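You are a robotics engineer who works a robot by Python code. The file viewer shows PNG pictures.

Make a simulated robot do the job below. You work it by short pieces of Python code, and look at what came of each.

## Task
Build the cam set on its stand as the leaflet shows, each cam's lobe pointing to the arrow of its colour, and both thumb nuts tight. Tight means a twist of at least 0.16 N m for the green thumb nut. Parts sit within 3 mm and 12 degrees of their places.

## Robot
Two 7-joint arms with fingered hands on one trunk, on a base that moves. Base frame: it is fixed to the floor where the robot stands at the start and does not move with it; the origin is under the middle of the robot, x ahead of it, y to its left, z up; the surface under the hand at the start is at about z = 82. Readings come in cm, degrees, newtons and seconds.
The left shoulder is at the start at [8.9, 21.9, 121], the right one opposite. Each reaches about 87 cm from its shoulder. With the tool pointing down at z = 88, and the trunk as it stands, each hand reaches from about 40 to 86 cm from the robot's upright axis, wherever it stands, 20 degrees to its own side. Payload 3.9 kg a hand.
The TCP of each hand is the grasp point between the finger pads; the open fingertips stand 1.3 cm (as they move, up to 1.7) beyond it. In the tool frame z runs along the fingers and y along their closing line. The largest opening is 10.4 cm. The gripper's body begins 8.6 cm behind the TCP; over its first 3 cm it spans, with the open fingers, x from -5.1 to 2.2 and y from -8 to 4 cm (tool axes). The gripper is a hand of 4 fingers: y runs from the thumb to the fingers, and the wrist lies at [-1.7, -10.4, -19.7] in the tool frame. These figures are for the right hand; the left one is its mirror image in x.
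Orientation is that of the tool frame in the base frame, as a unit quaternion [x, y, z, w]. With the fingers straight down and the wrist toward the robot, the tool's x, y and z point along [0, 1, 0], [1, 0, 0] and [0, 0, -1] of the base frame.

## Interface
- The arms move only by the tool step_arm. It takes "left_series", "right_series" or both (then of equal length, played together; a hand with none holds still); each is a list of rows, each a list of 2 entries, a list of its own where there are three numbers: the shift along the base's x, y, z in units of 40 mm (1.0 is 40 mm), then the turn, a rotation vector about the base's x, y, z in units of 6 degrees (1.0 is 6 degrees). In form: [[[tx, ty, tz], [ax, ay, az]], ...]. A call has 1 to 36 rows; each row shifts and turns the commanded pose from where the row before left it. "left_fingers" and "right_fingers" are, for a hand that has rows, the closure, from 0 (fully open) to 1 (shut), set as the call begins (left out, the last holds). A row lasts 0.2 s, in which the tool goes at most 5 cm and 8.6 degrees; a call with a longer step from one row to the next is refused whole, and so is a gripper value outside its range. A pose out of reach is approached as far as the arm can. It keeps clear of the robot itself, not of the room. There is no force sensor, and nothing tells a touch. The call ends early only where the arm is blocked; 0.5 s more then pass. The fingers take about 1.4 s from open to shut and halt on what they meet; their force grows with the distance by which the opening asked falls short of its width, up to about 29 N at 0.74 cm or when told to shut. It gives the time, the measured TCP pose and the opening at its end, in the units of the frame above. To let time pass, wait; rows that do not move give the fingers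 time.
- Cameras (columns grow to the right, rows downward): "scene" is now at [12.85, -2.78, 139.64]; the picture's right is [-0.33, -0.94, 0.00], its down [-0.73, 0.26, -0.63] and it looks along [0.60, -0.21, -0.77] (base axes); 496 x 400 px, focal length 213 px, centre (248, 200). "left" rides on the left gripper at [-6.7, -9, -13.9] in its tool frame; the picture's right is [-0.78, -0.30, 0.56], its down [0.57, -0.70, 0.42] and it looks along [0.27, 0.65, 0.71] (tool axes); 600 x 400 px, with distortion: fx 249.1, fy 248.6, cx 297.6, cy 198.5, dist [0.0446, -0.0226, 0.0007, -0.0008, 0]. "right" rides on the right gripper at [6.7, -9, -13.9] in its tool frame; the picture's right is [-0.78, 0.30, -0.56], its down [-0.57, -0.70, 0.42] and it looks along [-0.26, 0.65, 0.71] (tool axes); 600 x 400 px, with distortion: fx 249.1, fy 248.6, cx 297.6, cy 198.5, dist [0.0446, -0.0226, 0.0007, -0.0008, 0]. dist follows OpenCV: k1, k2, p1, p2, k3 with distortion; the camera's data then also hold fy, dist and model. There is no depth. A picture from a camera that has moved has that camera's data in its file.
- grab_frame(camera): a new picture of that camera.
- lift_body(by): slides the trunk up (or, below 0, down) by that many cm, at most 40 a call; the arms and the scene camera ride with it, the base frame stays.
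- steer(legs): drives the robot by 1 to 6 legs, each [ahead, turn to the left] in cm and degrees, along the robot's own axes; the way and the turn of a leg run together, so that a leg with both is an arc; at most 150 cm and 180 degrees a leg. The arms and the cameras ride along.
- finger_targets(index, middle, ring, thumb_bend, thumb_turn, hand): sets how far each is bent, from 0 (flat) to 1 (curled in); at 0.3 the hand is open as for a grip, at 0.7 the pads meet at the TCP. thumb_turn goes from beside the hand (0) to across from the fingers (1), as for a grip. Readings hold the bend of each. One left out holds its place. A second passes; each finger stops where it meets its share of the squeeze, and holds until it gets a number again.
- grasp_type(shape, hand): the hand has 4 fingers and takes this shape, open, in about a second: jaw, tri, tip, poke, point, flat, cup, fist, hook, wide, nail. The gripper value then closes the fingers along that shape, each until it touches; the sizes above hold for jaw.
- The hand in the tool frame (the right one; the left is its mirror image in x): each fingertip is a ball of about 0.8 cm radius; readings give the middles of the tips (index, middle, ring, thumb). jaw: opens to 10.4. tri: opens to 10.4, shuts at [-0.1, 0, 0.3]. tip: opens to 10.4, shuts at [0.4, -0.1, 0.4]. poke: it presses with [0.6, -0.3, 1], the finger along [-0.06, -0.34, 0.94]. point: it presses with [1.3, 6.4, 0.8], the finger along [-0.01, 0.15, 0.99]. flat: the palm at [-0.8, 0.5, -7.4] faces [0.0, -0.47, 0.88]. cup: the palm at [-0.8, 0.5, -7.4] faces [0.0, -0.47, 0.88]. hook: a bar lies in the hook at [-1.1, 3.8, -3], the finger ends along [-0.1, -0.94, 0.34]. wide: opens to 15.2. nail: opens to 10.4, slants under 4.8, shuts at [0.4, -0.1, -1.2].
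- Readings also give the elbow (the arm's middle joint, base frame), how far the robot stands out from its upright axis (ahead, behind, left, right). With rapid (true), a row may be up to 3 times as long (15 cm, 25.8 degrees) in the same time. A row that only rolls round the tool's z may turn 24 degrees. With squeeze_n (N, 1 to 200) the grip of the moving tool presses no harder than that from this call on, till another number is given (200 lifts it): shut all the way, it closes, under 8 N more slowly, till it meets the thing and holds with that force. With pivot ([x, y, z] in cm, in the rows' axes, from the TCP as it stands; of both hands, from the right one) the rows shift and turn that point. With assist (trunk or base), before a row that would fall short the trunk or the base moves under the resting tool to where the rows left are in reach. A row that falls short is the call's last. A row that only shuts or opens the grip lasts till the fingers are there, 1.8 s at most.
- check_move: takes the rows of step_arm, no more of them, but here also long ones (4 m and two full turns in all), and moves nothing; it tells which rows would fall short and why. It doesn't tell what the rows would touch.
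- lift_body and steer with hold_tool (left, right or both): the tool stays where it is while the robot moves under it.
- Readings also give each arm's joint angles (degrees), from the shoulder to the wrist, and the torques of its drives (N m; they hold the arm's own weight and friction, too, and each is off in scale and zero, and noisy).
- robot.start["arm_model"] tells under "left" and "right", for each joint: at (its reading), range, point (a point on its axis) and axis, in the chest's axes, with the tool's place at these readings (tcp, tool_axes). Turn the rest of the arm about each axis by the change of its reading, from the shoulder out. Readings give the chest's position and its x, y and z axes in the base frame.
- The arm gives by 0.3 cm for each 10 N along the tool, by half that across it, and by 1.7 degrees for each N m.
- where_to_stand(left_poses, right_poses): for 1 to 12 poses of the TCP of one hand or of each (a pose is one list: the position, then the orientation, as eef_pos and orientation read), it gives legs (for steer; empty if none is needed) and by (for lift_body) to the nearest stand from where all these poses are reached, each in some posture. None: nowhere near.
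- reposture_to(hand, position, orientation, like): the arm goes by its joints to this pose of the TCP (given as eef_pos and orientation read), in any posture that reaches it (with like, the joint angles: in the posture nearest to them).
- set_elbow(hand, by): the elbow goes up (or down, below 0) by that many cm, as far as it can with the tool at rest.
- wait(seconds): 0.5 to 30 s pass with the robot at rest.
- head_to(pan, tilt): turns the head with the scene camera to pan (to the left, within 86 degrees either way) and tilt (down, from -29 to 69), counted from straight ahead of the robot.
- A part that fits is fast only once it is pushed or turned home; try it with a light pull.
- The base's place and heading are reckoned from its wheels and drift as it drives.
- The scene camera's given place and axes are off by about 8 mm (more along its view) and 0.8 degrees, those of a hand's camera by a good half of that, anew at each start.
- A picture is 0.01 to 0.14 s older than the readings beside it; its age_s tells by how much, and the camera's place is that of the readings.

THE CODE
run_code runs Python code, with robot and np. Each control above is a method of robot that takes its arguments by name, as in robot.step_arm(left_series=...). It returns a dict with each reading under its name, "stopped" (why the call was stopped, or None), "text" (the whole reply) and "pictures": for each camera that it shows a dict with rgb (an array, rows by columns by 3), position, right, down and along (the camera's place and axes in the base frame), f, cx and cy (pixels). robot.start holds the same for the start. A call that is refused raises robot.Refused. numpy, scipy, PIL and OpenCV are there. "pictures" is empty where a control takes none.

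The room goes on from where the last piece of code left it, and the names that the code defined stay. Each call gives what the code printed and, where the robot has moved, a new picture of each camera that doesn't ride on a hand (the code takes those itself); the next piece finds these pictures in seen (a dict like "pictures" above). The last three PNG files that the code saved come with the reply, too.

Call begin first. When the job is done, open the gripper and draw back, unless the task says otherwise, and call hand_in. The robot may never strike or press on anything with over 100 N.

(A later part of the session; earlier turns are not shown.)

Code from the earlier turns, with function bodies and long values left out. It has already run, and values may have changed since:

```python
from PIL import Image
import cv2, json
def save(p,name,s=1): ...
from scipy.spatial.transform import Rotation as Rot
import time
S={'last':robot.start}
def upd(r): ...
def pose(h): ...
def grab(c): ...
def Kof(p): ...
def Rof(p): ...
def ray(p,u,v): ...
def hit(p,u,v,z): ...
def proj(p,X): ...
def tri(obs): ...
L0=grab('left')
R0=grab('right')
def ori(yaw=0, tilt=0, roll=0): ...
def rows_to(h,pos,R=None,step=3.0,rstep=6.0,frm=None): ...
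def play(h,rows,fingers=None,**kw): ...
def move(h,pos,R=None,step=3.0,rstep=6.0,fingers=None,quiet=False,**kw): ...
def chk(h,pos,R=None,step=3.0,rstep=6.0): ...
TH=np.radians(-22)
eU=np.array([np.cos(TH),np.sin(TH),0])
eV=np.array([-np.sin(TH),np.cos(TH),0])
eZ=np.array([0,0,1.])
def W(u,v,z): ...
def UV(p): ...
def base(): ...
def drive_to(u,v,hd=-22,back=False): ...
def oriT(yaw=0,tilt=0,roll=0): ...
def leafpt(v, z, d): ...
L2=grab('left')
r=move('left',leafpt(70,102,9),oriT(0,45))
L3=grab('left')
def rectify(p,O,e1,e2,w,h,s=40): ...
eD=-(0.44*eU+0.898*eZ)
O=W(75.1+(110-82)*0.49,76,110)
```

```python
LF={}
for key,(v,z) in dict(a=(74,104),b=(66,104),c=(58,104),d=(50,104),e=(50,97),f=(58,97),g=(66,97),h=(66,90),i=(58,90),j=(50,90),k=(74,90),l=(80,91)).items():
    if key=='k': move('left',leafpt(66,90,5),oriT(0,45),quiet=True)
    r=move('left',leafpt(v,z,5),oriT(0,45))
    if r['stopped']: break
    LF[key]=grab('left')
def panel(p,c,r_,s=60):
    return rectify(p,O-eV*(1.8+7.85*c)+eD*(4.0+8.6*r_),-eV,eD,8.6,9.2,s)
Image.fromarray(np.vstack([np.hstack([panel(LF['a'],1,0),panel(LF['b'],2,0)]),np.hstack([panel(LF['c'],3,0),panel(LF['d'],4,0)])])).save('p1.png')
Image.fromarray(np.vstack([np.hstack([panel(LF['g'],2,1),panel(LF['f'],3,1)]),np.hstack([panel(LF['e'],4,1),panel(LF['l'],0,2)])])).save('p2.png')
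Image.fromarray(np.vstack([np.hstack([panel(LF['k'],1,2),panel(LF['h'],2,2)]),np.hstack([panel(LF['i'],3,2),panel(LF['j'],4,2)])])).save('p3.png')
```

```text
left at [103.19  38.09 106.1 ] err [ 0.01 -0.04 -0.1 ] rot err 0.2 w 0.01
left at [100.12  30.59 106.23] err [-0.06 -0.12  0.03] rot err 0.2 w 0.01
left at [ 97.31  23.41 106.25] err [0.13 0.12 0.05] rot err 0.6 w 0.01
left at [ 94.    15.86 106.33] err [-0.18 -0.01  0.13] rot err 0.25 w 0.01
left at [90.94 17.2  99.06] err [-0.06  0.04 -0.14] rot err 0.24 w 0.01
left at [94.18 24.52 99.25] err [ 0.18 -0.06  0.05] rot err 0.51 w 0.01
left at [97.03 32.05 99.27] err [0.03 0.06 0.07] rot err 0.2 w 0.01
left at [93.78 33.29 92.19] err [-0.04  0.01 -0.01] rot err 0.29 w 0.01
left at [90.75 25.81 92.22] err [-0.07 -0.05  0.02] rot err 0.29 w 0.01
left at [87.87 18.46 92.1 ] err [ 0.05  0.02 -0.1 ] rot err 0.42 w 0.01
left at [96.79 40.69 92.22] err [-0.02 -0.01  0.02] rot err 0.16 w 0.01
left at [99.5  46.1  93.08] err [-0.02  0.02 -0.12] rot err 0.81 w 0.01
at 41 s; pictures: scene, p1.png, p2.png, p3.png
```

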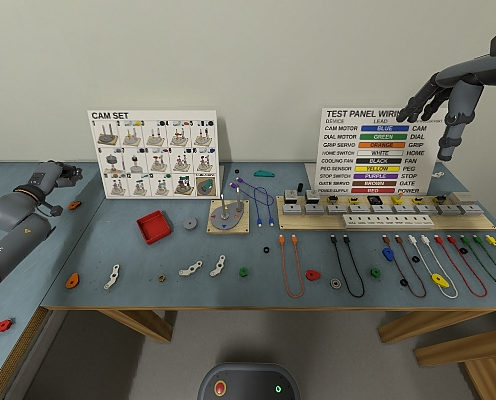

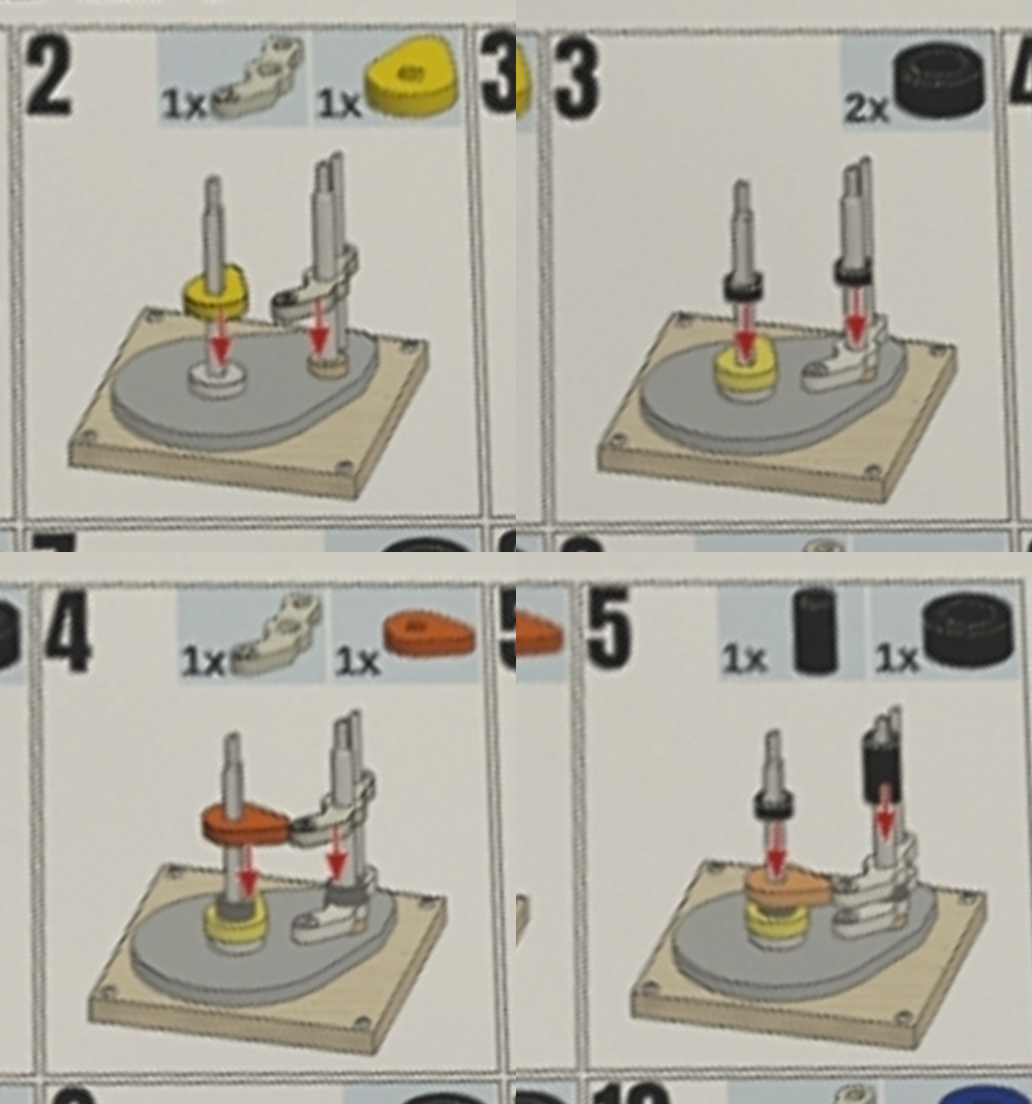

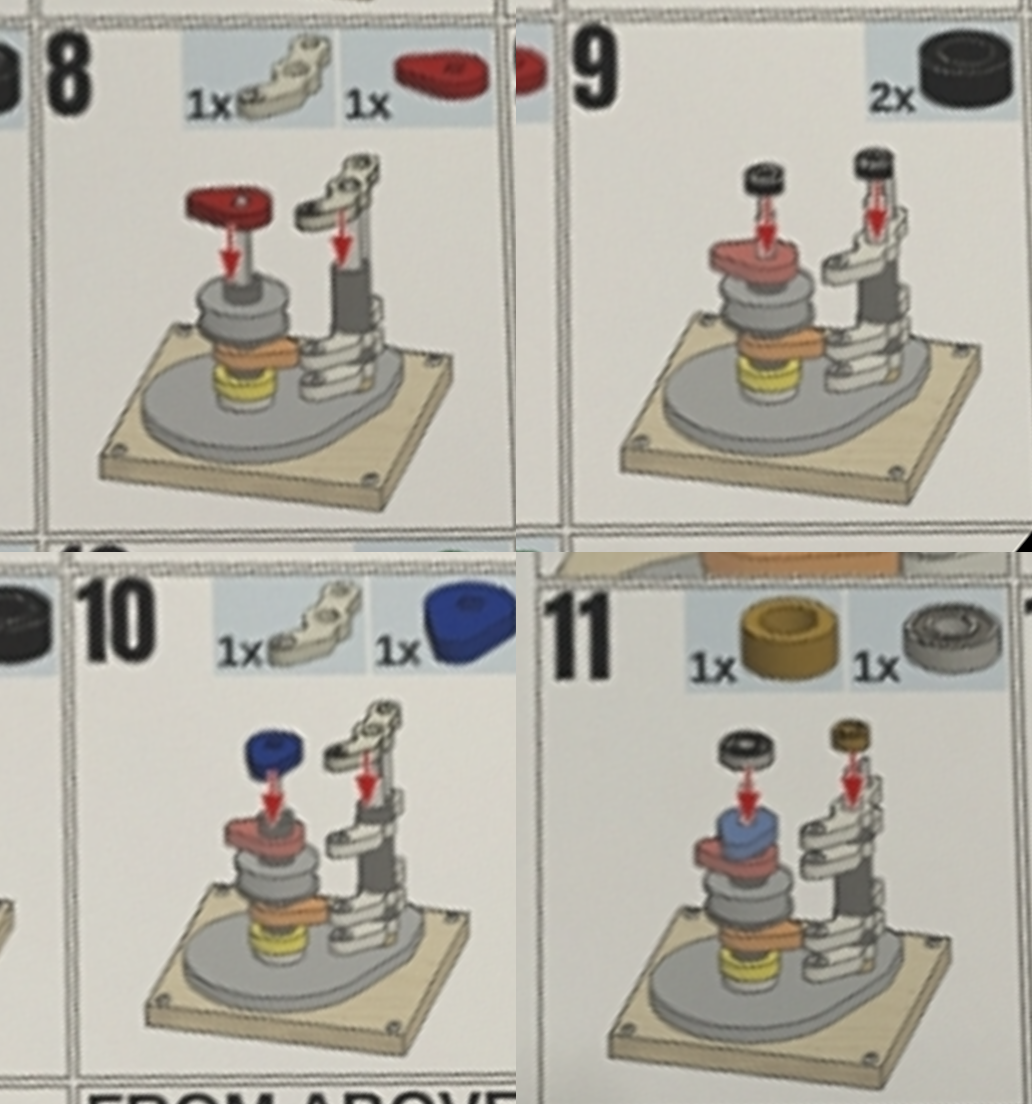

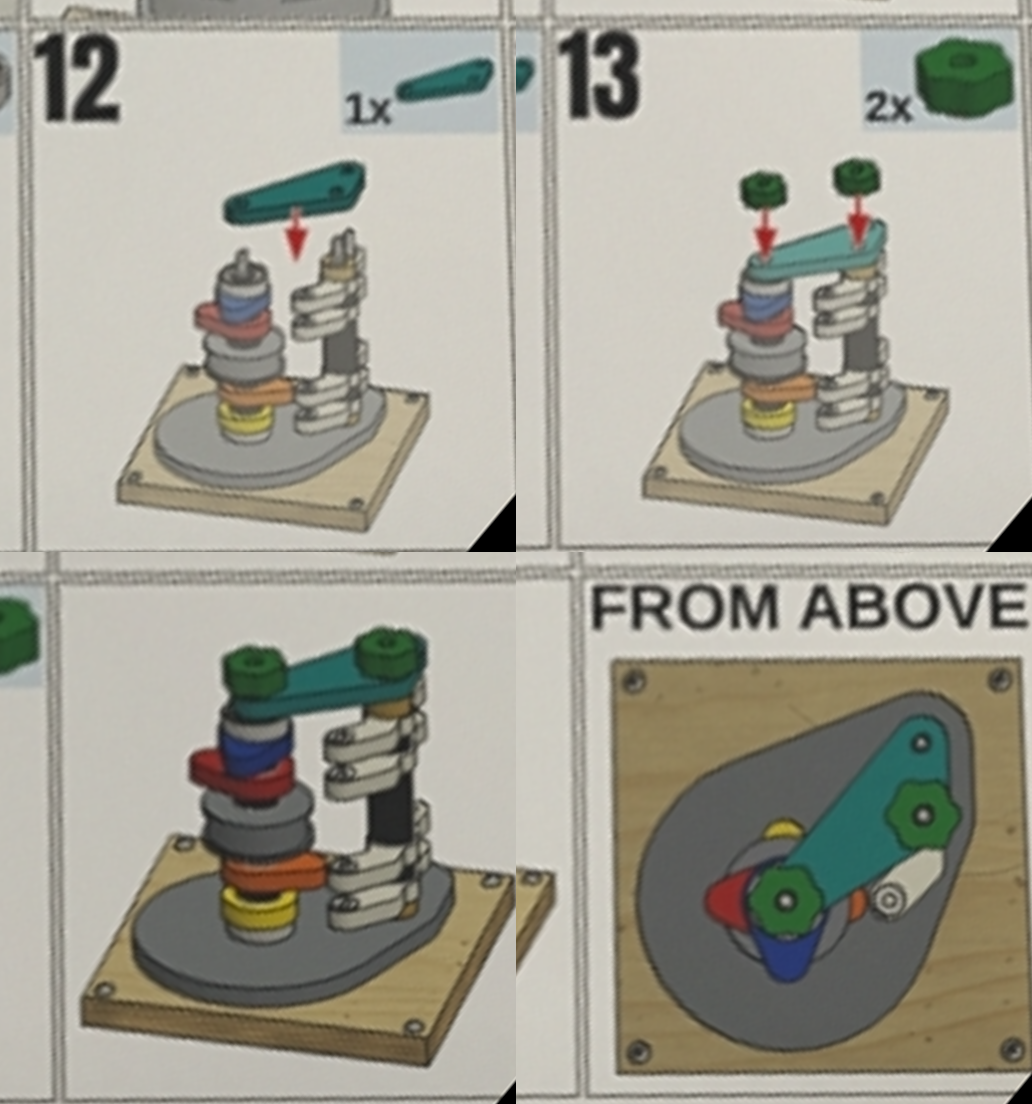

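```python
r=move('left',W(62,70,108),oriT(0,30))
r=move('left',W(58,42,104),oriT(0,0))
r=upd(robot.grasp_type(shape='nail',hand='left'))
print(r['text'])
L4=grab('left');save(L4,'left.png',2)
def top(p,u0,v0,z,half=8,s=60,hw=None):
    hw=half if hw is None else hw
    return rectify(p,W(u0+half,v0+hw,z),-eV,-eU,2*hw,2*half,s)
Image.fromarray(top(L4,65,29,83,10,50)).save('top.png')
```

```text
left at [ 83.74  41.39 108.19] err [ 0.03 -0.29  0.19] rot err 0.56 w 0.01
left at [ 69.76  17.37 103.96] err [ 0.25  0.16 -0.04] rot err 0.16 w 0.01
time: 47.6
left_eef_pos: [69.76, 17.34, 103.95]
left_orientation: [0.829, 0.559, 0.0, -0.001]
left_grip_width: 9.32
left_shape: nail
left_bend: [0.35, 0.93, 0.95, 0.33, 0.96]
left_fingertips: [[-1.16, 5.36, 0.4], [1.15, -0.36, -4.62], [3.01, -0.71, -5.36], [-0.39, -5.71, 0.28]]
left_joint angles: [-41.4, 128.8, 40.3, 136.6, 66.2, -47.7, 81.6]
left_joint torques: [8.38, 3.14, 5.05, -2.88, -0.84, 0.23, -0.02]
left_elbow: [46.67, 52.88, 135.28]
right_eef_pos: [48.97, -28.55, 120.56]
right_orientation: [0.829, 0.559, 0.001, 0.0]
right_grip_width: 10.39
right_shape: jaw
right_bend: [0.3, 0.3, 0.3, 0.3, 0.98]
right_fingertips: [[1.19, 5.99, 0.4], [-1.13, 5.97, 0.37], [-3.51, 5.95, 0.03], [-0.09, -5.96, 0.08]]
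right_joint angles: [35.8, 61.5, 9.8, 130.7, 68.4, -115.1, 42.3]
right_joint torques: [11.5, 8.48, 6.3, -0.28, -1.01, 0.62, -0.03]
right_elbow: [19.0, -33.75, 111.84]
trunk travel left (down, up): [-65.0, 29.0]
robot x, y, heading: [15.6, 16.97, -22.0]
stands out: [56.4, 24.1, 52.7, 54.3]
chest position: [15.6, 17.44, 119.64]
chest axes: [[0.9267, -0.3757, -0.0002], [0.3757, 0.9267, 0.0001], [0.0001, -0.0001, 1.0]]
head pan, tilt: [0.1, 48.1]
at 48 s; pictures: scene, left.png, top.png
```

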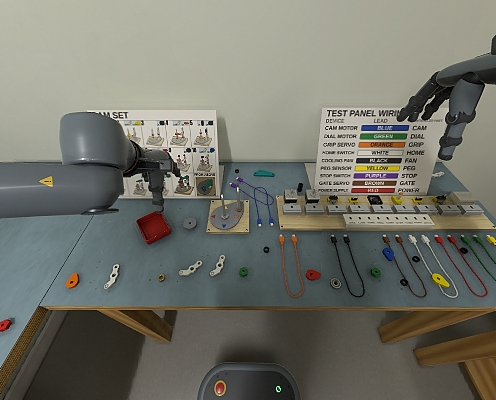

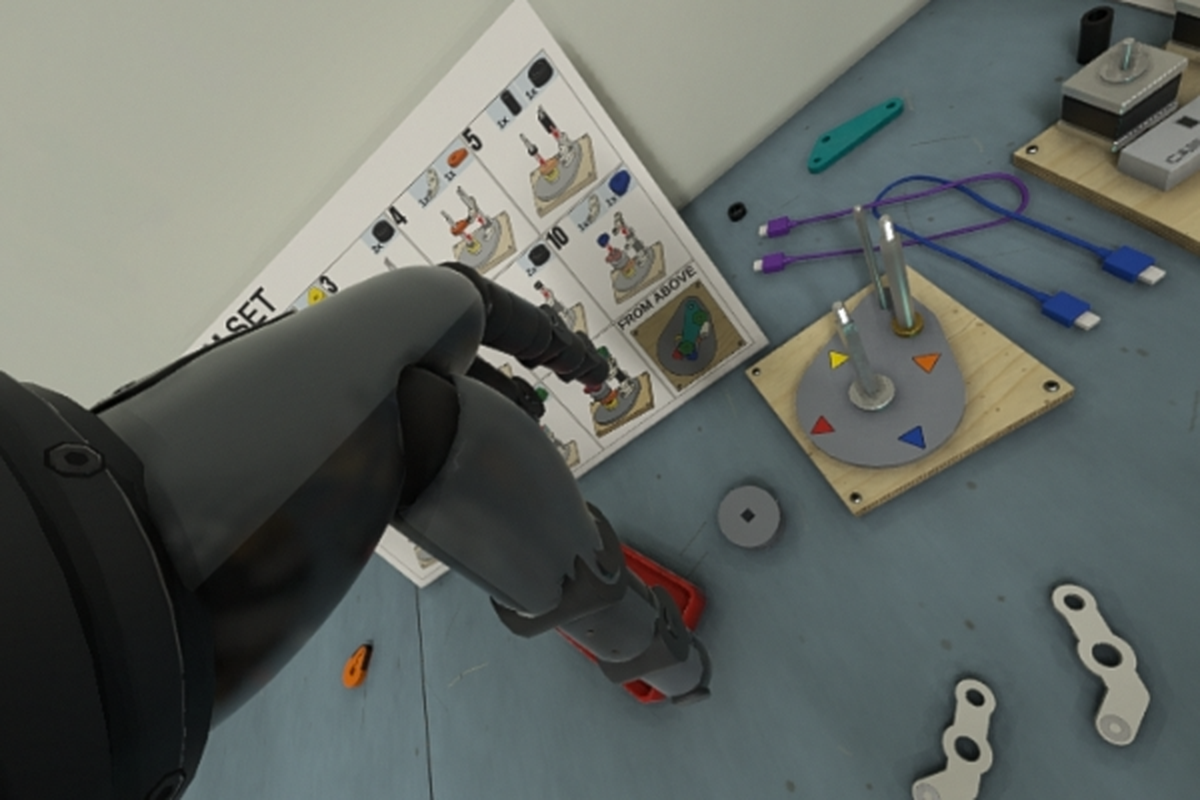

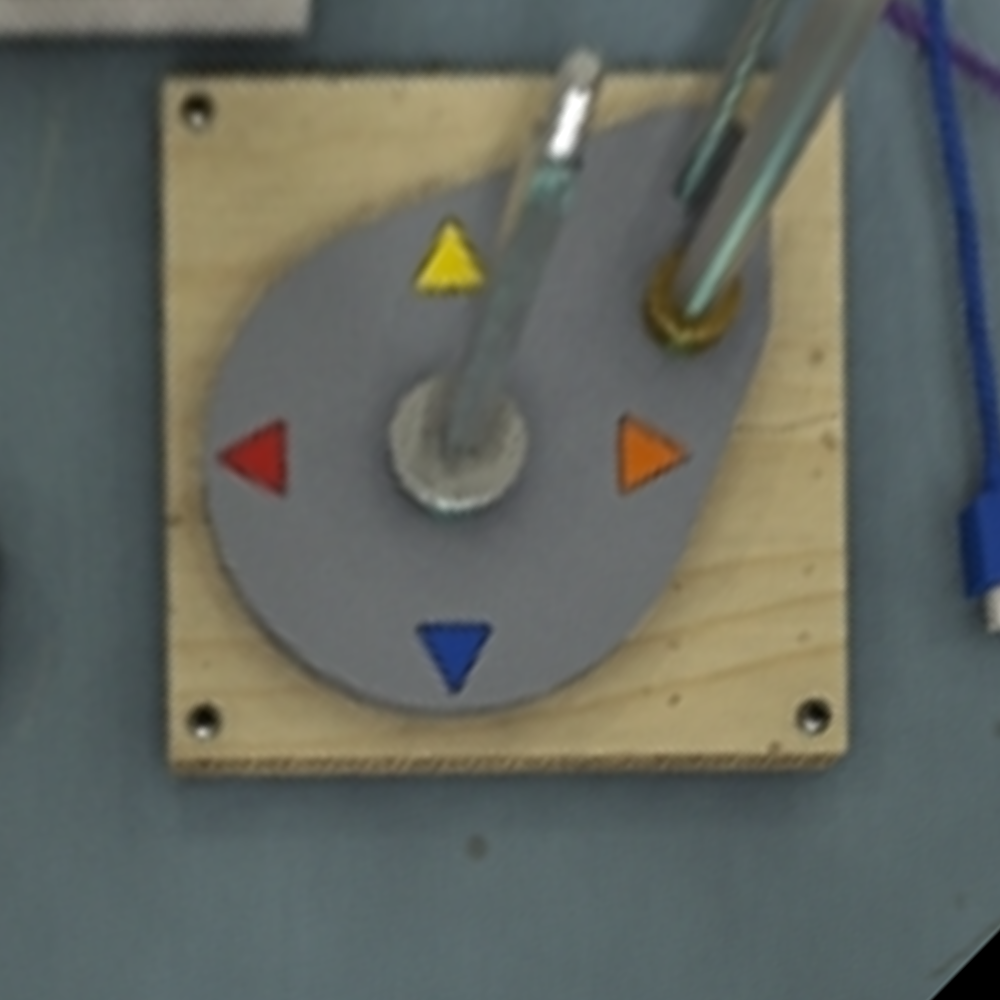

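```python
CAMT={'left':(np.array([-6.7,-9,-13.9]),np.array([[-0.78,-0.30,0.56],[0.57,-0.70,0.42],[0.27,0.65,0.71]]).T),
      'right':(np.array([6.7,-9,-13.9]),np.array([[-0.78,0.30,-0.56],[-0.57,-0.70,0.42],[-0.26,0.65,0.71]]).T)}
for h,p in (('left',L0),('right',R0)):
    P=np.array(robot.start[h+'_eef_pos']);R=Rot.from_quat(robot.start[h+'_orientation']).as_matrix()
    CAMT[h]=(R.T@(p['position']-P),R.T@Rof(p)); print(CAMT[h])
def viewpose(h,target,R,pix,dist):
    t,M=CAMT[h]; d=np.array([(pix[0]-297.6)/249.1,(pix[1]-198.5)/248.6,1]); d/=np.linalg.norm(d)
    return np.array(target)-R.apply(t+M@d*dist)
tg=W(64,30.5,83)
views=[(0,0,(420,200),33),(-40,0,(420,200),32),(-75,0,(440,230),32),(25,0,(450,200),33),(0,30,(490,310),30),(-30,35,(470,310),30),(-20,-15,(380,90),34),(10,20,(520,220),32),(-55,20,(420,330),32)]
for y,t,pix,d in views:
    P=viewpose('left',tg,oriT(y,t),pix,d); print(y,t,UV(P))
```

```text
(array([ -6.66,  -9.16, -13.88]), array([[-0.78,  0.57,  0.26],
       [-0.3 , -0.7 ,  0.65],
       [ 0.56,  0.42,  0.71]]))
(array([  6.68,  -8.95, -13.74]), array([[-0.77, -0.57, -0.26],
       [ 0.3 , -0.7 ,  0.65],
       [-0.56,  0.42,  0.71]]))
0 0 [58.39 40.51 98.44]
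-40 0 [66.42 41.41 97.55]
-75 0 [72.85 34.54 99.11]
25 0 [55.22 40.17 98.88]
0 30 [ 61.91  38.89 100.24]
-30 35 [63.95 38.62 99.62]
-20 -15 [55.68 48.31 94.36]
10 20 [57.3  45.23 98.39]
-55 20 [ 65.13  32.05 101.47]
at 48 s; pictures: none, as the robot has not moved
```

```python
def snap(h):
    p=grab(h); p['tcp'],p['R']=pose(h); p['hand']=h; return p
CL=[]
for y,t,pix,d in [views[i] for i in (0,3,7,4,5,8,2,1,6)]:
    P=viewpose('left',tg,oriT(y,t),pix,d+2.5)
    c=robot.check_move(left_series=rows_to('left',P,oriT(y,t)))
    if 'every row is in reach' not in c['text']: print(y,t,c['text']); continue
    r=move('left',P,oriT(y,t))
    if r['stopped']: break
    CL.append(snap('left'))
def tile(ims,n):
    ims=list(ims)
    while len(ims)%n: ims.append(np.zeros_like(ims[0]))
    return np.vstack([np.hstack(ims[i:i+n]) for i in range(0,len(ims),n)])
Image.fromarray(tile([top(p,65.5,29,83,9,22) for p in CL],3)).save('top.png')
for p in CL: print(p['R'].inv().apply(p['position']-p['tcp']))
```

```text
left at [ 68.23  16.37 100.69] err [-0.15  0.03  0.03] rot err 0.26 w 9.2
left at [ 65.23  17.04 101.25] err [-0.01  0.09  0.12] rot err 0.71 w 9.2
10 20 left hand would fall short: row 2, 3, 4, 5 (row 2: joint 1, 4 at its end (1 is at the shoulder); short by 0.9 cm and 4.0 degrees; another posture of the arm reaches the last pose; with assist the robot looks for a place from which the rows are in reach)
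left fingertips at the last pose, as now bent (base frame): [[74.0, 19.1, 101.9], [67.2, 22.9, 104.4], [67.0, 24.9, 105.1], [63.4, 22.6, 98.1]]
left at [ 70.73  13.42 102.2 ] err [ 0.02 -0.11 -0.1 ] rot err 0.46 w 9.2
left at [ 72.62  13.41 101.51] err [-0.16  0.26 -0.01] rot err 0.55 w 9.2
-55 20 left hand would fall short: row 1, 2, 3, 4, 5 (row 1: joint 1, 7 at its end (1 is at the shoulder); short by 1.2 cm and 5.0 degrees; another posture of the arm reaches the last pose; with assist the robot looks for a place from which the rows are in reach)
left fingertips at the last pose, as now bent (base frame): [[71.9, 0.5, 105.4], [72.5, 8.3, 107.9], [74.2, 9.3, 108.5], [70.6, 11.7, 101.5]]
-75 0 left hand would fall short: row 1, 2, 3, 4, 5, 6, 7, 8, 9, 10 (row 1: joint 1, 7 at its end (1 is at the shoulder); short by 1.0 cm and 5.0 degrees; another posture of the arm reaches the last pose; with assist the robot looks for a place from which the rows are in reach)
left fingertips at the last pose, as now bent (base frame): [[79.0, -0.2, 101.1], [82.1, 5.7, 106.0], [84.0, 5.7, 106.8], [81.7, 11.3, 101.3]]
-40 0 left hand would fall short: row 1, 3, 4, 5 (row 1: joint 1, 7 at its end (1 is at the shoulder); short by 0.5 cm and 3.0 degrees; another posture of the arm reaches the last pose; with assist the robot looks for a place from which the rows are in reach)
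left fingertips at the last pose, as now bent (base frame): [[78.5, 8.8, 99.5], [77.7, 15.4, 104.4], [79.3, 16.5, 105.2], [74.1, 19.8, 99.7]]
left at [69.11 25.24 96.44] err [ 0.08 -0.03  0.09] rot err 0.83 w 9.2
[ -6.72  -9.08 -13.87]
[ -6.76  -8.95 -13.96]
[ -6.74  -9.03 -13.92]
[ -6.61  -8.89 -13.96]
[ -6.7   -9.04 -13.74]
at 61 s; pictures: scene, top.png
```

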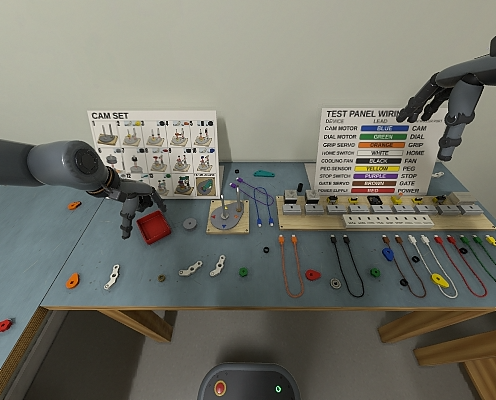

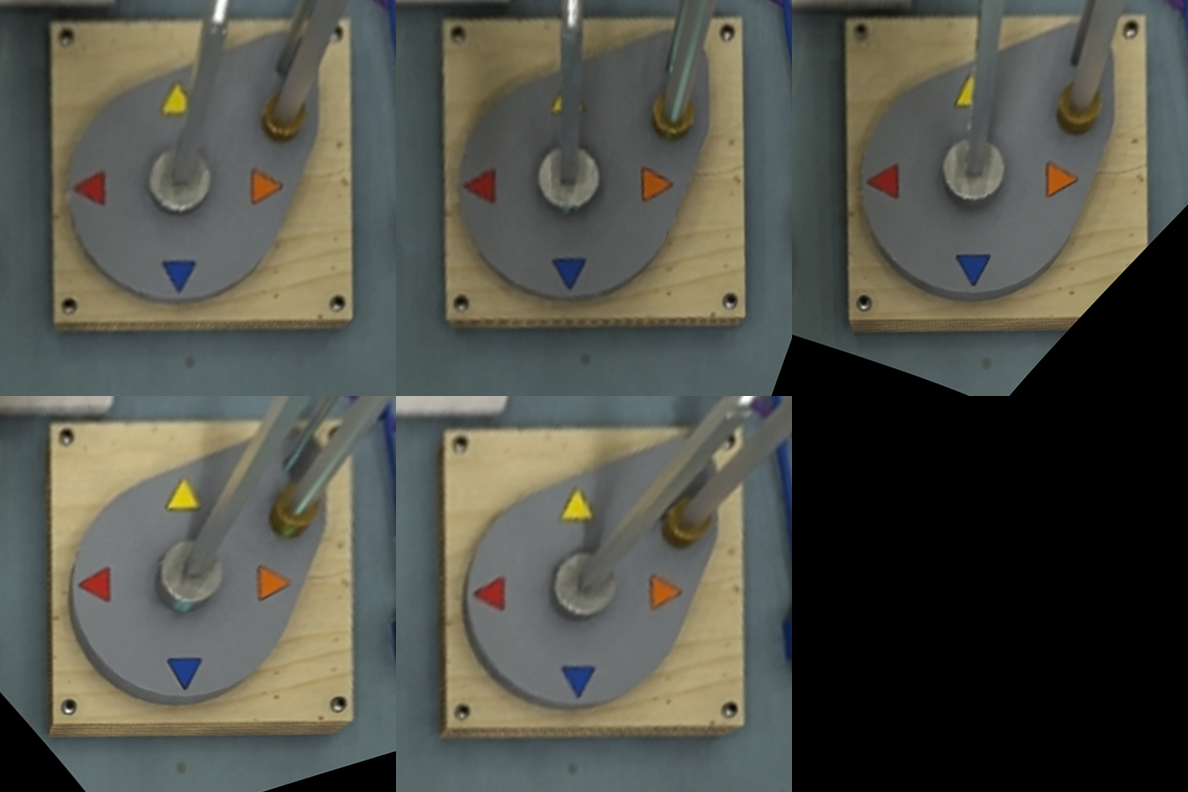

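```python
from scipy.optimize import least_squares
AM=robot.start['arm_model']
def chest():
    r=S['last']; return np.array(r['chest position']),np.array(r['chest axes']).T
def rodr(a,t):
    K=np.array([[0,-a[2],a[1]],[a[2],0,-a[0]],[-a[1],a[0],0]]); return np.eye(3)+np.sin(t)*K+(1-np.cos(t))*K@K
def fk(h,q,ch=None,full=False):
    m=AM[h]; R=np.eye(3); t=np.zeros(3); pts=[];axs=[]
    for i in range(7):
        a=np.array(m['axis'][i]);a=a/np.linalg.norm(a);p=np.array(m['point'][i])
        pts.append(R@p+t);axs.append(R@a)
        Ri=rodr(a,np.radians(q[i]-m['at'][i])); t=t+R@(p-Ri@p); R=R@Ri
    P=R@np.array(m['tcp'])+t; A=R@np.array(m['tool_axes']).T
    c,C=chest() if ch is None else ch
    if full: return c+C@P,C@A,np.array([c+C@x for x in pts]),np.array([C@x for x in axs])
    return c+C@P,C@A
def q_now(h): return np.array(S['last'][h+'_joint angles'])
for h in ('left','right'):
    P,A=fk(h,q_now(h)); print(h,q_now(h),P,pose(h)[0],np.degrees((Rot.from_matrix(A)*pose(h)[1].inv()).as_rotvec()))
def ik(h,P,R,q0,ch=None,w=0.002):
    rg=np.array(AM[h]['range']); Rm=R.as_matrix(); q0=np.clip(q0,rg[:,0]+1,rg[:,1]-1)
    mid=rg.mean(1); half=(rg[:,1]-rg[:,0])/2
    def f(q):
        p,A=fk(h,q,ch); return np.r_[p-P,30*Rot.from_matrix(A@Rm.T).as_rotvec(),w*(q-q0),0.1*((q-mid)/half)**4]
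    s=least_squares(f,q0,bounds=(rg[:,0],rg[:,1]),max_nfev=60)
    return s.x,np.linalg.norm(s.fun[:6])
def iks(h,P,R,n=12,ch=None):
    rg=np.array(AM[h]['range']); rs=np.random.RandomState(0); out=[]
    for i in range(n):
        q0=rg[:,0]+(0.2+0.6*rs.rand(7))*(rg[:,1]-rg[:,0])
        q,e=ik(h,P,R,q0,ch,w=0.0002)
        if e<0.05 and not any(np.abs(q-o).max()<10 for o in out): out.append(q)
    return out
t0=time.time()
for y in (-60,-30,0,30):
    for q in iks('left',W(64,30,95),oriT(y),8): print(y,q.round(),UV(fk('left',q,full=True)[2][3]).round())
print(time.time()-t0)
```

```text
left [-30.  146.2   1.9 113.5 -31.6  22.3 160.2] [69.07 25.26 96.48] [69.11 25.24 96.44] [ 0.03 -0.19  0.01]
right [  35.5   61.5    9.9  130.8   68.2 -114.9   42.3] [ 48.84 -28.52 120.71] [ 49.   -28.54 120.55] [-0.05  0.05 -0.15]
-60 [ 50.  59. -51. 114.  75. -58.  -0.] [ 35.  65. 113.]
-60 [  94.   66. -111.   95.  -50.   28.  142.] [ 38.  62. 128.]
-60 [ 62.  65. -66. 115.  81. -48.   2.] [ 36.  65. 118.]
-60 [ 37.  46. -34. 113.  66. -72.  -5.] [ 34.  62. 105.]
-60 [ 30.  27. -21. 111.  53. -87. -14.] [33. 55. 99.]
-30 [ 38.  49. -43. 120.  43. -72.  34.] [ 34.  62. 106.]
-30 [ 56.  63. -64. 121.  50. -58.  47.] [ 36.  65. 115.]
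-30 [  90.   67.  -96.  103. -101.   37. -147.] [ 38.  63. 127.]
-30 [ 24.  18. -23. 116.  25. -90.  12.] [30. 51. 96.]
0 [ 42.  44. -51. 120.  27. -88.  68.] [ 35.  60. 106.]
0 [ 111.   57. -125.  123.   47.  -49.  110.] [ 40.  58. 134.]
0 [ 51.  53. -61. 121.  34. -82.  76.] [ 37.  62. 111.]
0 [  92.   61.  -93.  106. -119.   59. -103.] [ 40.  60. 128.]
0 [ 25.  14. -30. 114.   3. -97.  40.] [30. 49. 95.]
0 [  70.   59.  -67.  107. -127.   71. -112.] [ 39.  62. 119.]
30 [  55.   42.  -63.  115.   31. -104.  102.] [ 40.  58. 110.]
30 [ 73.  51. -81. 118.  45. -94. 114.] [ 42.  59. 118.]
30 [ 101.   49. -101.   99. -112.   75.  -73.] [ 43.  54. 130.]
30 [  25.   -5.  -27.  102.  -27. -106.   53.] [29. 39. 95.]
14.721935987472534
at 61 s; pictures: none, as the robot has not moved
```

```python
def repost(h,P,R,like):
    q,e=ik(h,P,R,np.array(like,float)); print('ik',q.round(),round(e,3))
    r=upd(robot.reposture_to(hand=h,position=list(map(float,P)),orientation=list(map(float,R.as_quat())),like=list(map(float,q))))
    print(r['stopped'],UV(pose(h)[0]),q_now(h)); return r
move('left',W(55,48,108),oriT(-20,0))
repost('left',W(57,45,107),oriT(-20,5),[38,45,-43,120,40,-75,40])
for y,t,pix,d in [views[i] for i in (1,2,8,7)]+[(-50,-10,(370,120),36),(40,10,(470,230),32)]:
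    P=viewpose('left',tg,oriT(y,t),pix,d+2.5)
    c=robot.check_move(left_series=rows_to('left',P,oriT(y,t)))
    if 'every row is in reach' not in c['text'] or P[2]<97: print(y,t,UV(P),c['text']); continue
    r=move('left',P,oriT(y,t)); print(UV(P),q_now('left'))
    if r['stopped']: break
    CL.append(snap('left'))
Image.fromarray(tile([top(p,65.5,29,83,9,22) for p in CL[5:]],3)).save('top.png')
```

```text
left at [ 68.9   23.84 107.89] err [-0.08 -0.06 -0.11] rot err 0.65 w 9.2
ik [ 13.  57.   1. 141.  57. -87.  28.] 0.002
None [ 56.99  45.1  107.02] [ 12.9  57.8   1.1 140.8  57.4 -86.9  28.6]
left at [76.83 14.62 99.6 ] err [ 0.04  0.   -0.17] rot err 0.46 w 9.2
[65.73 42.32 99.77] [ 28.4  52.  -16.8 115.9  63.6 -78.8   3.5]
left at [ 80.74   5.56 101.64] err [-0.08  0.02  0.19] rot err 0.36 w 9.2
[ 72.85  35.42 101.45] [ 53.7  39.2 -25.7  83.3  82.2 -86.  -36.2]
left at [ 71.88   6.19 103.7 ] err [ 0.1  -0.11  0.02] rot err 0.29 w 9.2
[ 64.19  32.73 103.68] [ 24.2  44.3 -13.5 123.   68.2 -66.   -7.9]
left at [ 68.82  21.43 100.39] err [-0.07 -0.02  0.02] rot err 0.52 w 9.2
[ 55.84  45.69 100.37] [ -5.7   8.5 -15.2 144.1 -15.9 -84.   21.4]
left at [76.89 23.18 98.4 ] err [-0.01 -0.08  0.01] rot err 0.8 w 9.2
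[62.58 50.38 98.39] [  24.5   41.5   -1.6  111.    62.5 -101.2  -19.4]
left at [ 63.15  14.8  101.17] err [ 0.05  0.06 -0.06] rot err 0.36 w 9.2
[ 52.98  37.3  101.23] [  10.7   -3.3  -33.9  128.2  -48.6 -115.3   46.6]
at 87 s; pictures: scene, top.png
```

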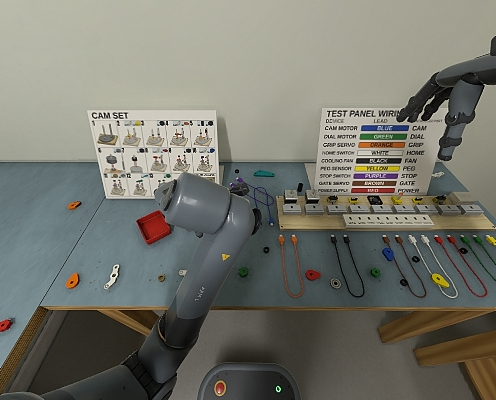

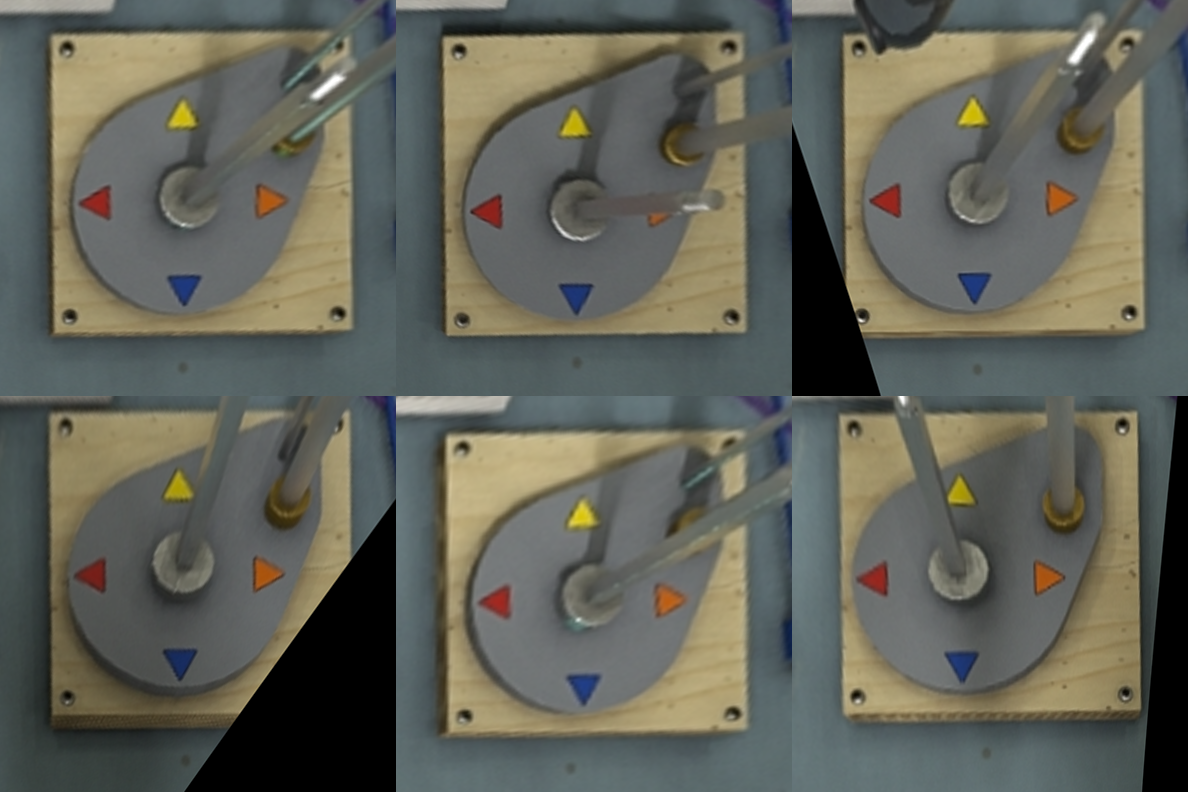

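```python
def colmask(im,col):
    f=im.astype(float); r,g,b=f[...,0],f[...,1],f[...,2]; s=f.sum(2)+1
    hsv=cv2.cvtColor(im,cv2.COLOR_RGB2HSV).astype(float); H=hsv[...,0]*2; Sa=hsv[...,1]/255
    C=f.max(2)-f.min(2)
    rng={'red':(340,372),'orange':(12,36),'yellow':(44,66),'blue':(208,245),'green':(95,155),'teal':(165,195)}[col]
    Hh=np.where(H<rng[0]-1,H+360,H)
    return ((Hh>=rng[0])&(Hh<=rng[1])&(Sa>0.45))*C
def blob(p,col,u0,v0,z,half=1.6,s=60):
    im=top(p,u0,v0,z,half,s); w=colmask(im,col)
    if w.max()<25: return None
    m=(w>0.55*np.percentile(w[w>0],85)).astype(np.uint8)
    n,lab,st,ce=cv2.connectedComponentsWithStats(m)
    if n<2: return None
    k=1+np.argmax(st[1:,4]); x,y=ce[k]
    X=W(u0+half-(y+.5)/s,v0+half-(x+.5)/s,z)
    return X,st[k,4]/s/s
ARW={'yellow':(69.6,29.8),'red':(65.7,33.8),'blue':(61.8,29.8),'orange':(65.7,26.0)}
def darkspot(p,u0,v0,z,half=0.9,s=60):
    im=top(p,u0,v0,z,half,s)
    if im.min()==0 and (im.sum(2)==0).mean()>0: return None
    g=cv2.GaussianBlur(im[...,2].astype(np.float32),(0,0),6); d=np.median(g)-g
    if d.max()<6: return None
    m=(d>0.5*d.max()).astype(np.uint8); n,lab,st,ce=cv2.connectedComponentsWithStats(m)
    y,x=np.unravel_index(d.argmax(),d.shape); k=lab[y,x]; x,y=ce[k]
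    return W(u0+half-(y+.5)/s,v0+half-(x+.5)/s,z),st[k,4]/s/s
def feats(p):
    o={}
    for c,(u,v) in ARW.items():
        b=blob(p,c,u,v,83.1)
        if b: o[c]=(proj(p,b[0])[0],b[1],UV(b[0]))
    b=darkspot(p,58.0,29.6,81.2)
    if b: o['spot']=(proj(p,b[0])[0],b[1],UV(b[0]))
    return o
CL=[L4]+CL
FL=[feats(p) for p in CL]
for f in FL: print({k:(round(v[1],2),tuple(v[2][:2].round(2).tolist())) for k,v in f.items()})
```

```text
{'yellow': (np.float64(0.81), (69.66, 30.02)), 'red': (np.float64(0.82), (65.79, 33.78)), 'blue': (np.float64(0.83), (61.99, 29.92)), 'orange': (np.float64(0.82), (65.84, 26.15)), 'spot': (np.float64(0.19), (58.54, 29.15))}
{'yellow': (np.float64(0.74), (69.81, 30.02)), 'red': (np.float64(0.84), (65.88, 33.75)), 'blue': (np.float64(0.85), (62.07, 29.87)), 'orange': (np.float64(0.84), (65.95, 26.09)), 'spot': (np.float64(0.22), (58.64, 29.1))}
{'yellow': (np.float64(0.16), (69.63, 30.69)), 'red': (np.float64(0.87), (66.0, 34.0)), 'blue': (np.float64(0.85), (62.17, 30.11)), 'orange': (np.float64(0.86), (66.06, 26.33)), 'spot': (np.float64(0.19), (58.7, 29.34))}
{'yellow': (np.float64(0.46), (70.11, 30.09)), 'red': (np.float64(0.88), (66.18, 33.66)), 'blue': (np.float64(0.9), (62.35, 29.76)), 'orange': (np.float64(0.88), (66.25, 25.94))}
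{'yellow': (np.float64(0.85), (69.76, 29.72)), 'red': (np.float64(0.87), (65.84, 33.55)), 'blue': (np.float64(0.9), (62.01, 29.64)), 'orange': (np.float64(0.87), (65.91, 25.79)), 'spot': (np.float64(0.19), (58.45, 28.9))}
{'yellow': (np.float64(0.81), (69.32, 29.84)), 'red': (np.float64(0.8), (65.45, 33.61)), 'blue': (np.float64(0.84), (61.65, 29.75)), 'orange': (np.float64(0.82), (65.52, 25.98)), 'spot': (np.float64(0.17), (58.21, 29.05))}
{'yellow': (np.float64(0.81), (69.11, 29.75)), 'red': (np.float64(0.82), (65.23, 33.53)), 'blue': (np.float64(0.86), (61.45, 29.66)), 'orange': (np.float64(0.83), (65.31, 25.87)), 'spot': (np.float64(0.15), (58.0, 28.9))}
{'yellow': (np.float64(0.82), (68.77, 29.93)), 'red': (np.float64(0.85), (64.87, 33.73)), 'blue': (np.float64(0.87), (61.09, 29.85)), 'orange': (np.float64(0.24), (64.56, 26.2)), 'spot': (np.float64(0.38), (58.79, 29.7))}
{'yellow': (np.float64(0.8), (69.21, 29.82)), 'red': (np.float64(0.86), (65.32, 33.59)), 'blue': (np.float64(0.87), (61.54, 29.74)), 'orange': (np.float64(0.84), (65.42, 25.94)), 'spot': (np.float64(0.16), (58.09, 28.96))}
{'yellow': (np.float64(0.85), (70.19, 29.91)), 'red': (np.float64(0.88), (66.27, 33.73)), 'blue': (np.float64(0.87), (62.41, 29.82)), 'orange': (np.float64(0.89), (66.31, 26.01))}
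{'yellow': (np.float64(0.8), (68.96, 29.61)), 'red': (np.float64(0.82), (65.09, 33.38)), 'blue': (np.float64(0.84), (61.3, 29.52)), 'orange': (np.float64(0.84), (65.16, 25.72)), 'spot': (np.float64(0.11), (57.87, 28.84))}
{'yellow': (np.float64(0.8), (70.01, 30.34)), 'red': (np.float64(0.82), (66.1, 34.13)), 'blue': (np.float64(0.86), (62.3, 30.28)), 'orange': (np.float64(0.86), (66.18, 26.48)), 'spot': (np.float64(0.14), (58.76, 29.4))}
at 87 s; pictures: none, as the robot has not moved
```

```python
def corrected(p,x):
    q=dict(p); M=Rof(p); M2=M@Rot.from_rotvec(np.radians(x[3:6])).as_matrix()
    q['position']=np.array(p['position'])+M@x[:3]; q['right'],q['down'],q['along']=M2.T; return q
def good(k,v): return (0.785<v[1]<0.95) if k!='spot' else (0.1<v[1]<0.25)
def calib(CL,FL,X0=None,fix=False):
    names=['yellow','red','blue','orange','spot']
    if X0 is None: X0=np.array([W(*ARW[c],83) for c in names[:4]]+[W(58.2,29,81.2)])
    def f(z):
        x=z[:6];X=X0 if fix else z[6:].reshape(-1,3);res=[]
        for p,F in zip(CL,FL):
            q=corrected(p,x); pr=proj(q,X)
            for i,k in enumerate(names):
                if k in F and good(k,F[k]): res+=list((pr[i]-F[k][0])*(0.6 if k=='spot' else 1))
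        return np.r_[res,x[:3]/0.4*0.2,x[3:]/0.45*0.2]
    s=least_squares(f,np.r_[np.zeros(6),[] if fix else X0.ravel()],loss='soft_l1',f_scale=0.5)
    cov=np.linalg.inv(s.jac.T@s.jac)*np.mean(s.fun[:-6]**2)
    print('rms',np.sqrt(np.mean(s.fun[:-6]**2)),'x',s.x[:6],'sd',np.sqrt(np.diag(cov))[:6])
    X=X0 if fix else s.x[6:].reshape(-1,3)
    for k,x in zip(names,X): print(k,UV(x))
    print(s.fun.round(1))
    return s.x[:6],X
xl,XL=calib(CL,FL)
```

```text
rms 0.5470557641437331 x [-0.6   0.68 -0.12  0.27  0.27 -0.36] sd [0.18 0.2  0.09 0.28 0.31 0.16]
yellow [69.13 30.55 83.69]
red [65.29 34.28 83.71]
blue [61.57 30.45 83.7 ]
orange [65.39 26.7  83.69]
spot [58.2  29.65 81.6 ]
[ 0.4 -0.   0.3 -0.1  0.3 -0.2  0.3 -0.2  0.2 -0.   0.3  0.2  0.3  0.2  0.4  0.3  0.4  0.4  0.3 -0.1  0.2 -0.4  0.3 -0.1  0.2 -0.2 -0.8  1.1 -0.5
  1.2 -0.5  1.   0.3 -0.5  0.5 -0.9  0.8 -1.1  0.3 -0.6  0.5 -0.5  0.3 -0.6  0.2 -0.9  0.1 -0.8  0.3 -0.5  0.1 -0.3 -0.7 -0.  -0.8 -0.2 -0.9  0.
 -0.8  0.1 -0.8  0.3  0.1  0.2  0.1  0.1  0.1  0.3 -0.3 -0.1 -0.1  0.1  0.3 -0.3  0.  -0.3  0.4  0.1  0.3  1.2  0.3  0.9  0.2  0.7  0.1  0.9 -0.5
  0.9 -0.6  0.9 -0.6  1.2 -0.5  1.2 -0.4  0.9 -0.9  0.1 -0.9 -0.3 -0.7 -0.6 -0.7 -0.4 -0.6 -0.8 -0.3  0.3 -0.1  0.1  0.1 -0.2]
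at 87 s; pictures: none, as the robot has not moved
```

```python
ts=np.array([p['R'].inv().apply(p['position']-p['tcp']) for p in CL[1:]])
Ms=Rot.concatenate([p['R'].inv()*Rot.from_matrix(Rof(p)) for p in CL[1:]])
print(ts.mean(0),ts.std(0)); Mm=Ms.mean(); print(np.degrees((Ms*Mm.inv()).as_rotvec()).std(0))
CAMT['left']=(ts.mean(0),Mm.as_matrix())
def blend(p,a,b):
    t,M=CAMT[p['hand']]; q=dict(p)
    q['position']=(1-a)*p['position']+a*(p['tcp']+p['R'].apply(t))
    R1=Rot.from_matrix(Rof(p));R2=p['R']*Rot.from_matrix(M)
    R=Rot.from_rotvec(b*(R2*R1.inv()).as_rotvec())*R1
    q['right'],q['down'],q['along']=R.as_matrix().T; return q
import io,contextlib
for a,b in [(0,0),(1,1),(.5,.5),(0,1),(1,0)]:
    s=io.StringIO()
    with contextlib.redirect_stdout(s): calib([blend(p,a,b) for p in CL[1:]],FL[1:])
    print(a,b,s.getvalue().split('\n')[0])
```

```text
[ -6.75  -9.   -13.88] [0.1 0.1 0.1]
[0.16 0.14 0.09]
0 0 rms 0.5625142547877464 x [-0.46  0.64 -0.19  0.24  0.01 -0.29] sd [0.21 0.21 0.11 0.32 0.36 0.17]
1 1 rms 0.5715185510131786 x [-0.45 -0.13 -0.18 -0.66 -0.17  0.46] sd [0.21 0.23 0.1  0.36 0.35 0.19]
0.5 0.5 rms 0.4039156926404867 x [-0.44  0.18 -0.22 -0.3  -0.12  0.14] sd [0.13 0.13 0.06 0.21 0.21 0.11]
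0 1 rms 0.5922584015657039 x [ 0.21  0.34 -0.66 -0.23 -1.44 -0.02] sd [0.2  0.22 0.09 0.31 0.34 0.17]
1 0 rms 0.7311956861769876 x [-0.9  -0.06  0.2  -0.61  0.94  0.4 ] sd [0.29 0.3  0.14 0.47 0.5  0.26]
at 87 s; pictures: none, as the robot has not moved
```

```python
CMD={}
def meas(h):
    p,R=pose(h); p2,A=fk(h,q_now(h)); R2=Rot.from_matrix(A)
    return (p+p2)/2, Rot.from_rotvec(0.5*(R2*R.inv()).as_rotvec())*R
def sync(h): CMD[h]=meas(h)
def play(h,rows,fingers=None,**kw):
    r=None
    for i in range(0,len(rows),36):
        a={h+'_series':rows[i:i+36]}
        if fingers is not None: a[h+'_fingers']=fingers
        a.update(kw)
        r=upd(robot.step_arm(**a))
        p,R=CMD[h]
        for t,w in rows[i:i+36]:
            p=p+4*np.array(t); R=Rot.from_rotvec(np.radians(6*np.array(w)))*R
        CMD[h]=(p,R)
        if r['stopped']: print('STOPPED',r['stopped']); sync(h); break
    return r
def move(h,pos,R=None,step=3.0,rstep=6.0,fingers=None,quiet=False,**kw):
    r=play(h,rows_to(h,pos,R,step,rstep,frm=CMD[h]),fingers,**kw)
    p,Rn=meas(h); e=UV(p-CMD[h][0]); er=UV(np.degrees((Rn*CMD[h][1].inv()).as_rotvec()))
    if not quiet or np.linalg.norm(e)>0.4:
        print(h,'at',UV(p),'err',e,'rot',er.round(1),'w',r[h+'_grip_width'],'q',q_now(h).round().astype(int),'elb',UV(r[h+'_elbow']).round().astype(int))
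    return r
def reach(h,P,R,**kw):
    c=robot.check_move(**{h+'_series':rows_to(h,P,R,frm=CMD[h],**kw)[:36]})
    ok='every row is in reach' in c['text']
    if not ok: print(c['text'].split('\n')[0])
    return ok
def snap(h):
    p=grab(h); p['tcp'],p['R']=pose(h); p['hand']=h; p['fk']=fk(h,q_now(h)); p['cmd']=CMD[h]; p['tips']=np.array(S['last'][h+'_fingertips']); return p
def repost(h,P,R,like):
    r=upd(robot.reposture_to(hand=h,position=list(map(float,P)),orientation=list(map(float,R.as_quat())),like=list(map(float,like))))
    CMD[h]=(np.array(P,float),R)
    if r['stopped'] or np.linalg.norm(meas(h)[0]-P)>0.4: sync(h)
    print(r['stopped'],UV(pose(h)[0]),q_now(h)); return r
sync('left');sync('right')
move('left',W(56,58,106),oriT(-10,5))
r=upd(robot.grasp_type(shape='nail',hand='right'))
CR=[]
for y,t,pix,d in views[:2]+[(-50,-10,(370,120),36),(-75,0,(440,230),32),(-55,20,(420,330),32),(-30,35,(470,310),30),(0,30,(490,310),30),(10,20,(520,220),32),(25,0,(450,200),33),(-20,-15,(380,90),36)]:
    R=oriT(-y,t);P=viewpose('right',tg,R,(595-pix[0],pix[1]),d+2.5)
    if P[2]<97 or not reach('right',P,R): print('skip',y,t,UV(P)); continue
    if not CR: move('right',P+[0,0,8],R)
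    r=move('right',P,R)
    if r['stopped']: break
    CR.append(snap('right'))
Image.fromarray(tile([top(p,65.5,29,83.5,9,22) for p in CR],4)).save('top.png')
```

```text
left at [ 56.07  57.91 106.01] err [ 0.07 -0.09  0.01] rot [-0.1  0.3  0.1] w 9.2 q [  17   21   24  134   35 -113   -3] elb [27 55 95]
right at [ 57.14  20.24 108.83] err [0.07 0.04 0.03] rot [-0.1 -0.  -0.1] w 9.8 q [  68   47  -54  132   51 -104   86] elb [ 42 -14 117]
right at [ 57.05  20.3  100.68] err [-0.02  0.11 -0.12] rot [ 0.1 -0.  -0. ] w 9.8 q [ 61  47 -64 132  39 -97  88] elb [ 40 -15 113]
right at [65.7  18.55 99.86] err [ 0.11  0.03 -0.05] rot [-0.1  0.1  0. ] w 9.8 q [ 60  55 -58 115  60 -63  34] elb [ 39 -18 115]
right at [62.48 10.53 98.61] err [-0.03  0.08  0.04] rot [0.2 0.1 0. ] w 9.8 q [ 59  65 -56 118  78 -66  14] elb [ 36 -22 118]
right at [ 72.76  25.33 101.45] err [-0.07 -0.04 -0.14] rot [-0.   0.  -0.4] w 9.8 q [ 73  33 -55  78  90 -66 -22] elb [ 44  -7 116]
right at [ 63.91  28.03 103.68] err [-0.16 -0.01 -0.05] rot [-0.   0.  -0.1] w 9.8 q [ 55  48 -55 119  51 -46  28] elb [ 39 -16 111]
right at [ 62.29  21.4  101.45] err [-0.06  0.   -0.06] rot [ 0.3 -0.1 -0.2] w 9.8 q [ 24  45 -48 130  -3 -50  54] elb [ 29 -18 101]
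right at [ 60.1   21.9  102.19] err [-0.14 -0.04 -0.12] rot [ 0.3  0.1 -0.3] w 9.8 q [ 30  24 -56 125 -23 -91  65] elb [32 -8 97]
right at [ 55.58  15.18 100.3 ] err [-0.02 -0.14 -0.13] rot [ 0.2 -0.1 -0.1] w 9.8 q [  22   26  -52  134  -21 -104   64] elb [ 28 -10  96]
right at [ 53.76  20.88 101.11] err [-0.18 -0.02 -0.16] rot [-0.2  0.1 -0.2] w 9.8 q [  86   46  -81  133   59 -104  128] elb [ 44 -12 124]
right at [53.43 10.87 97.98] err [-0.07  0.06 -0.15] rot [-0.1 -0.2 -0.2] w 9.8 q [ 75  77 -78 139  68 -68  64] elb [ 33 -24 125]
at 117 s; pictures: scene, top.png
```

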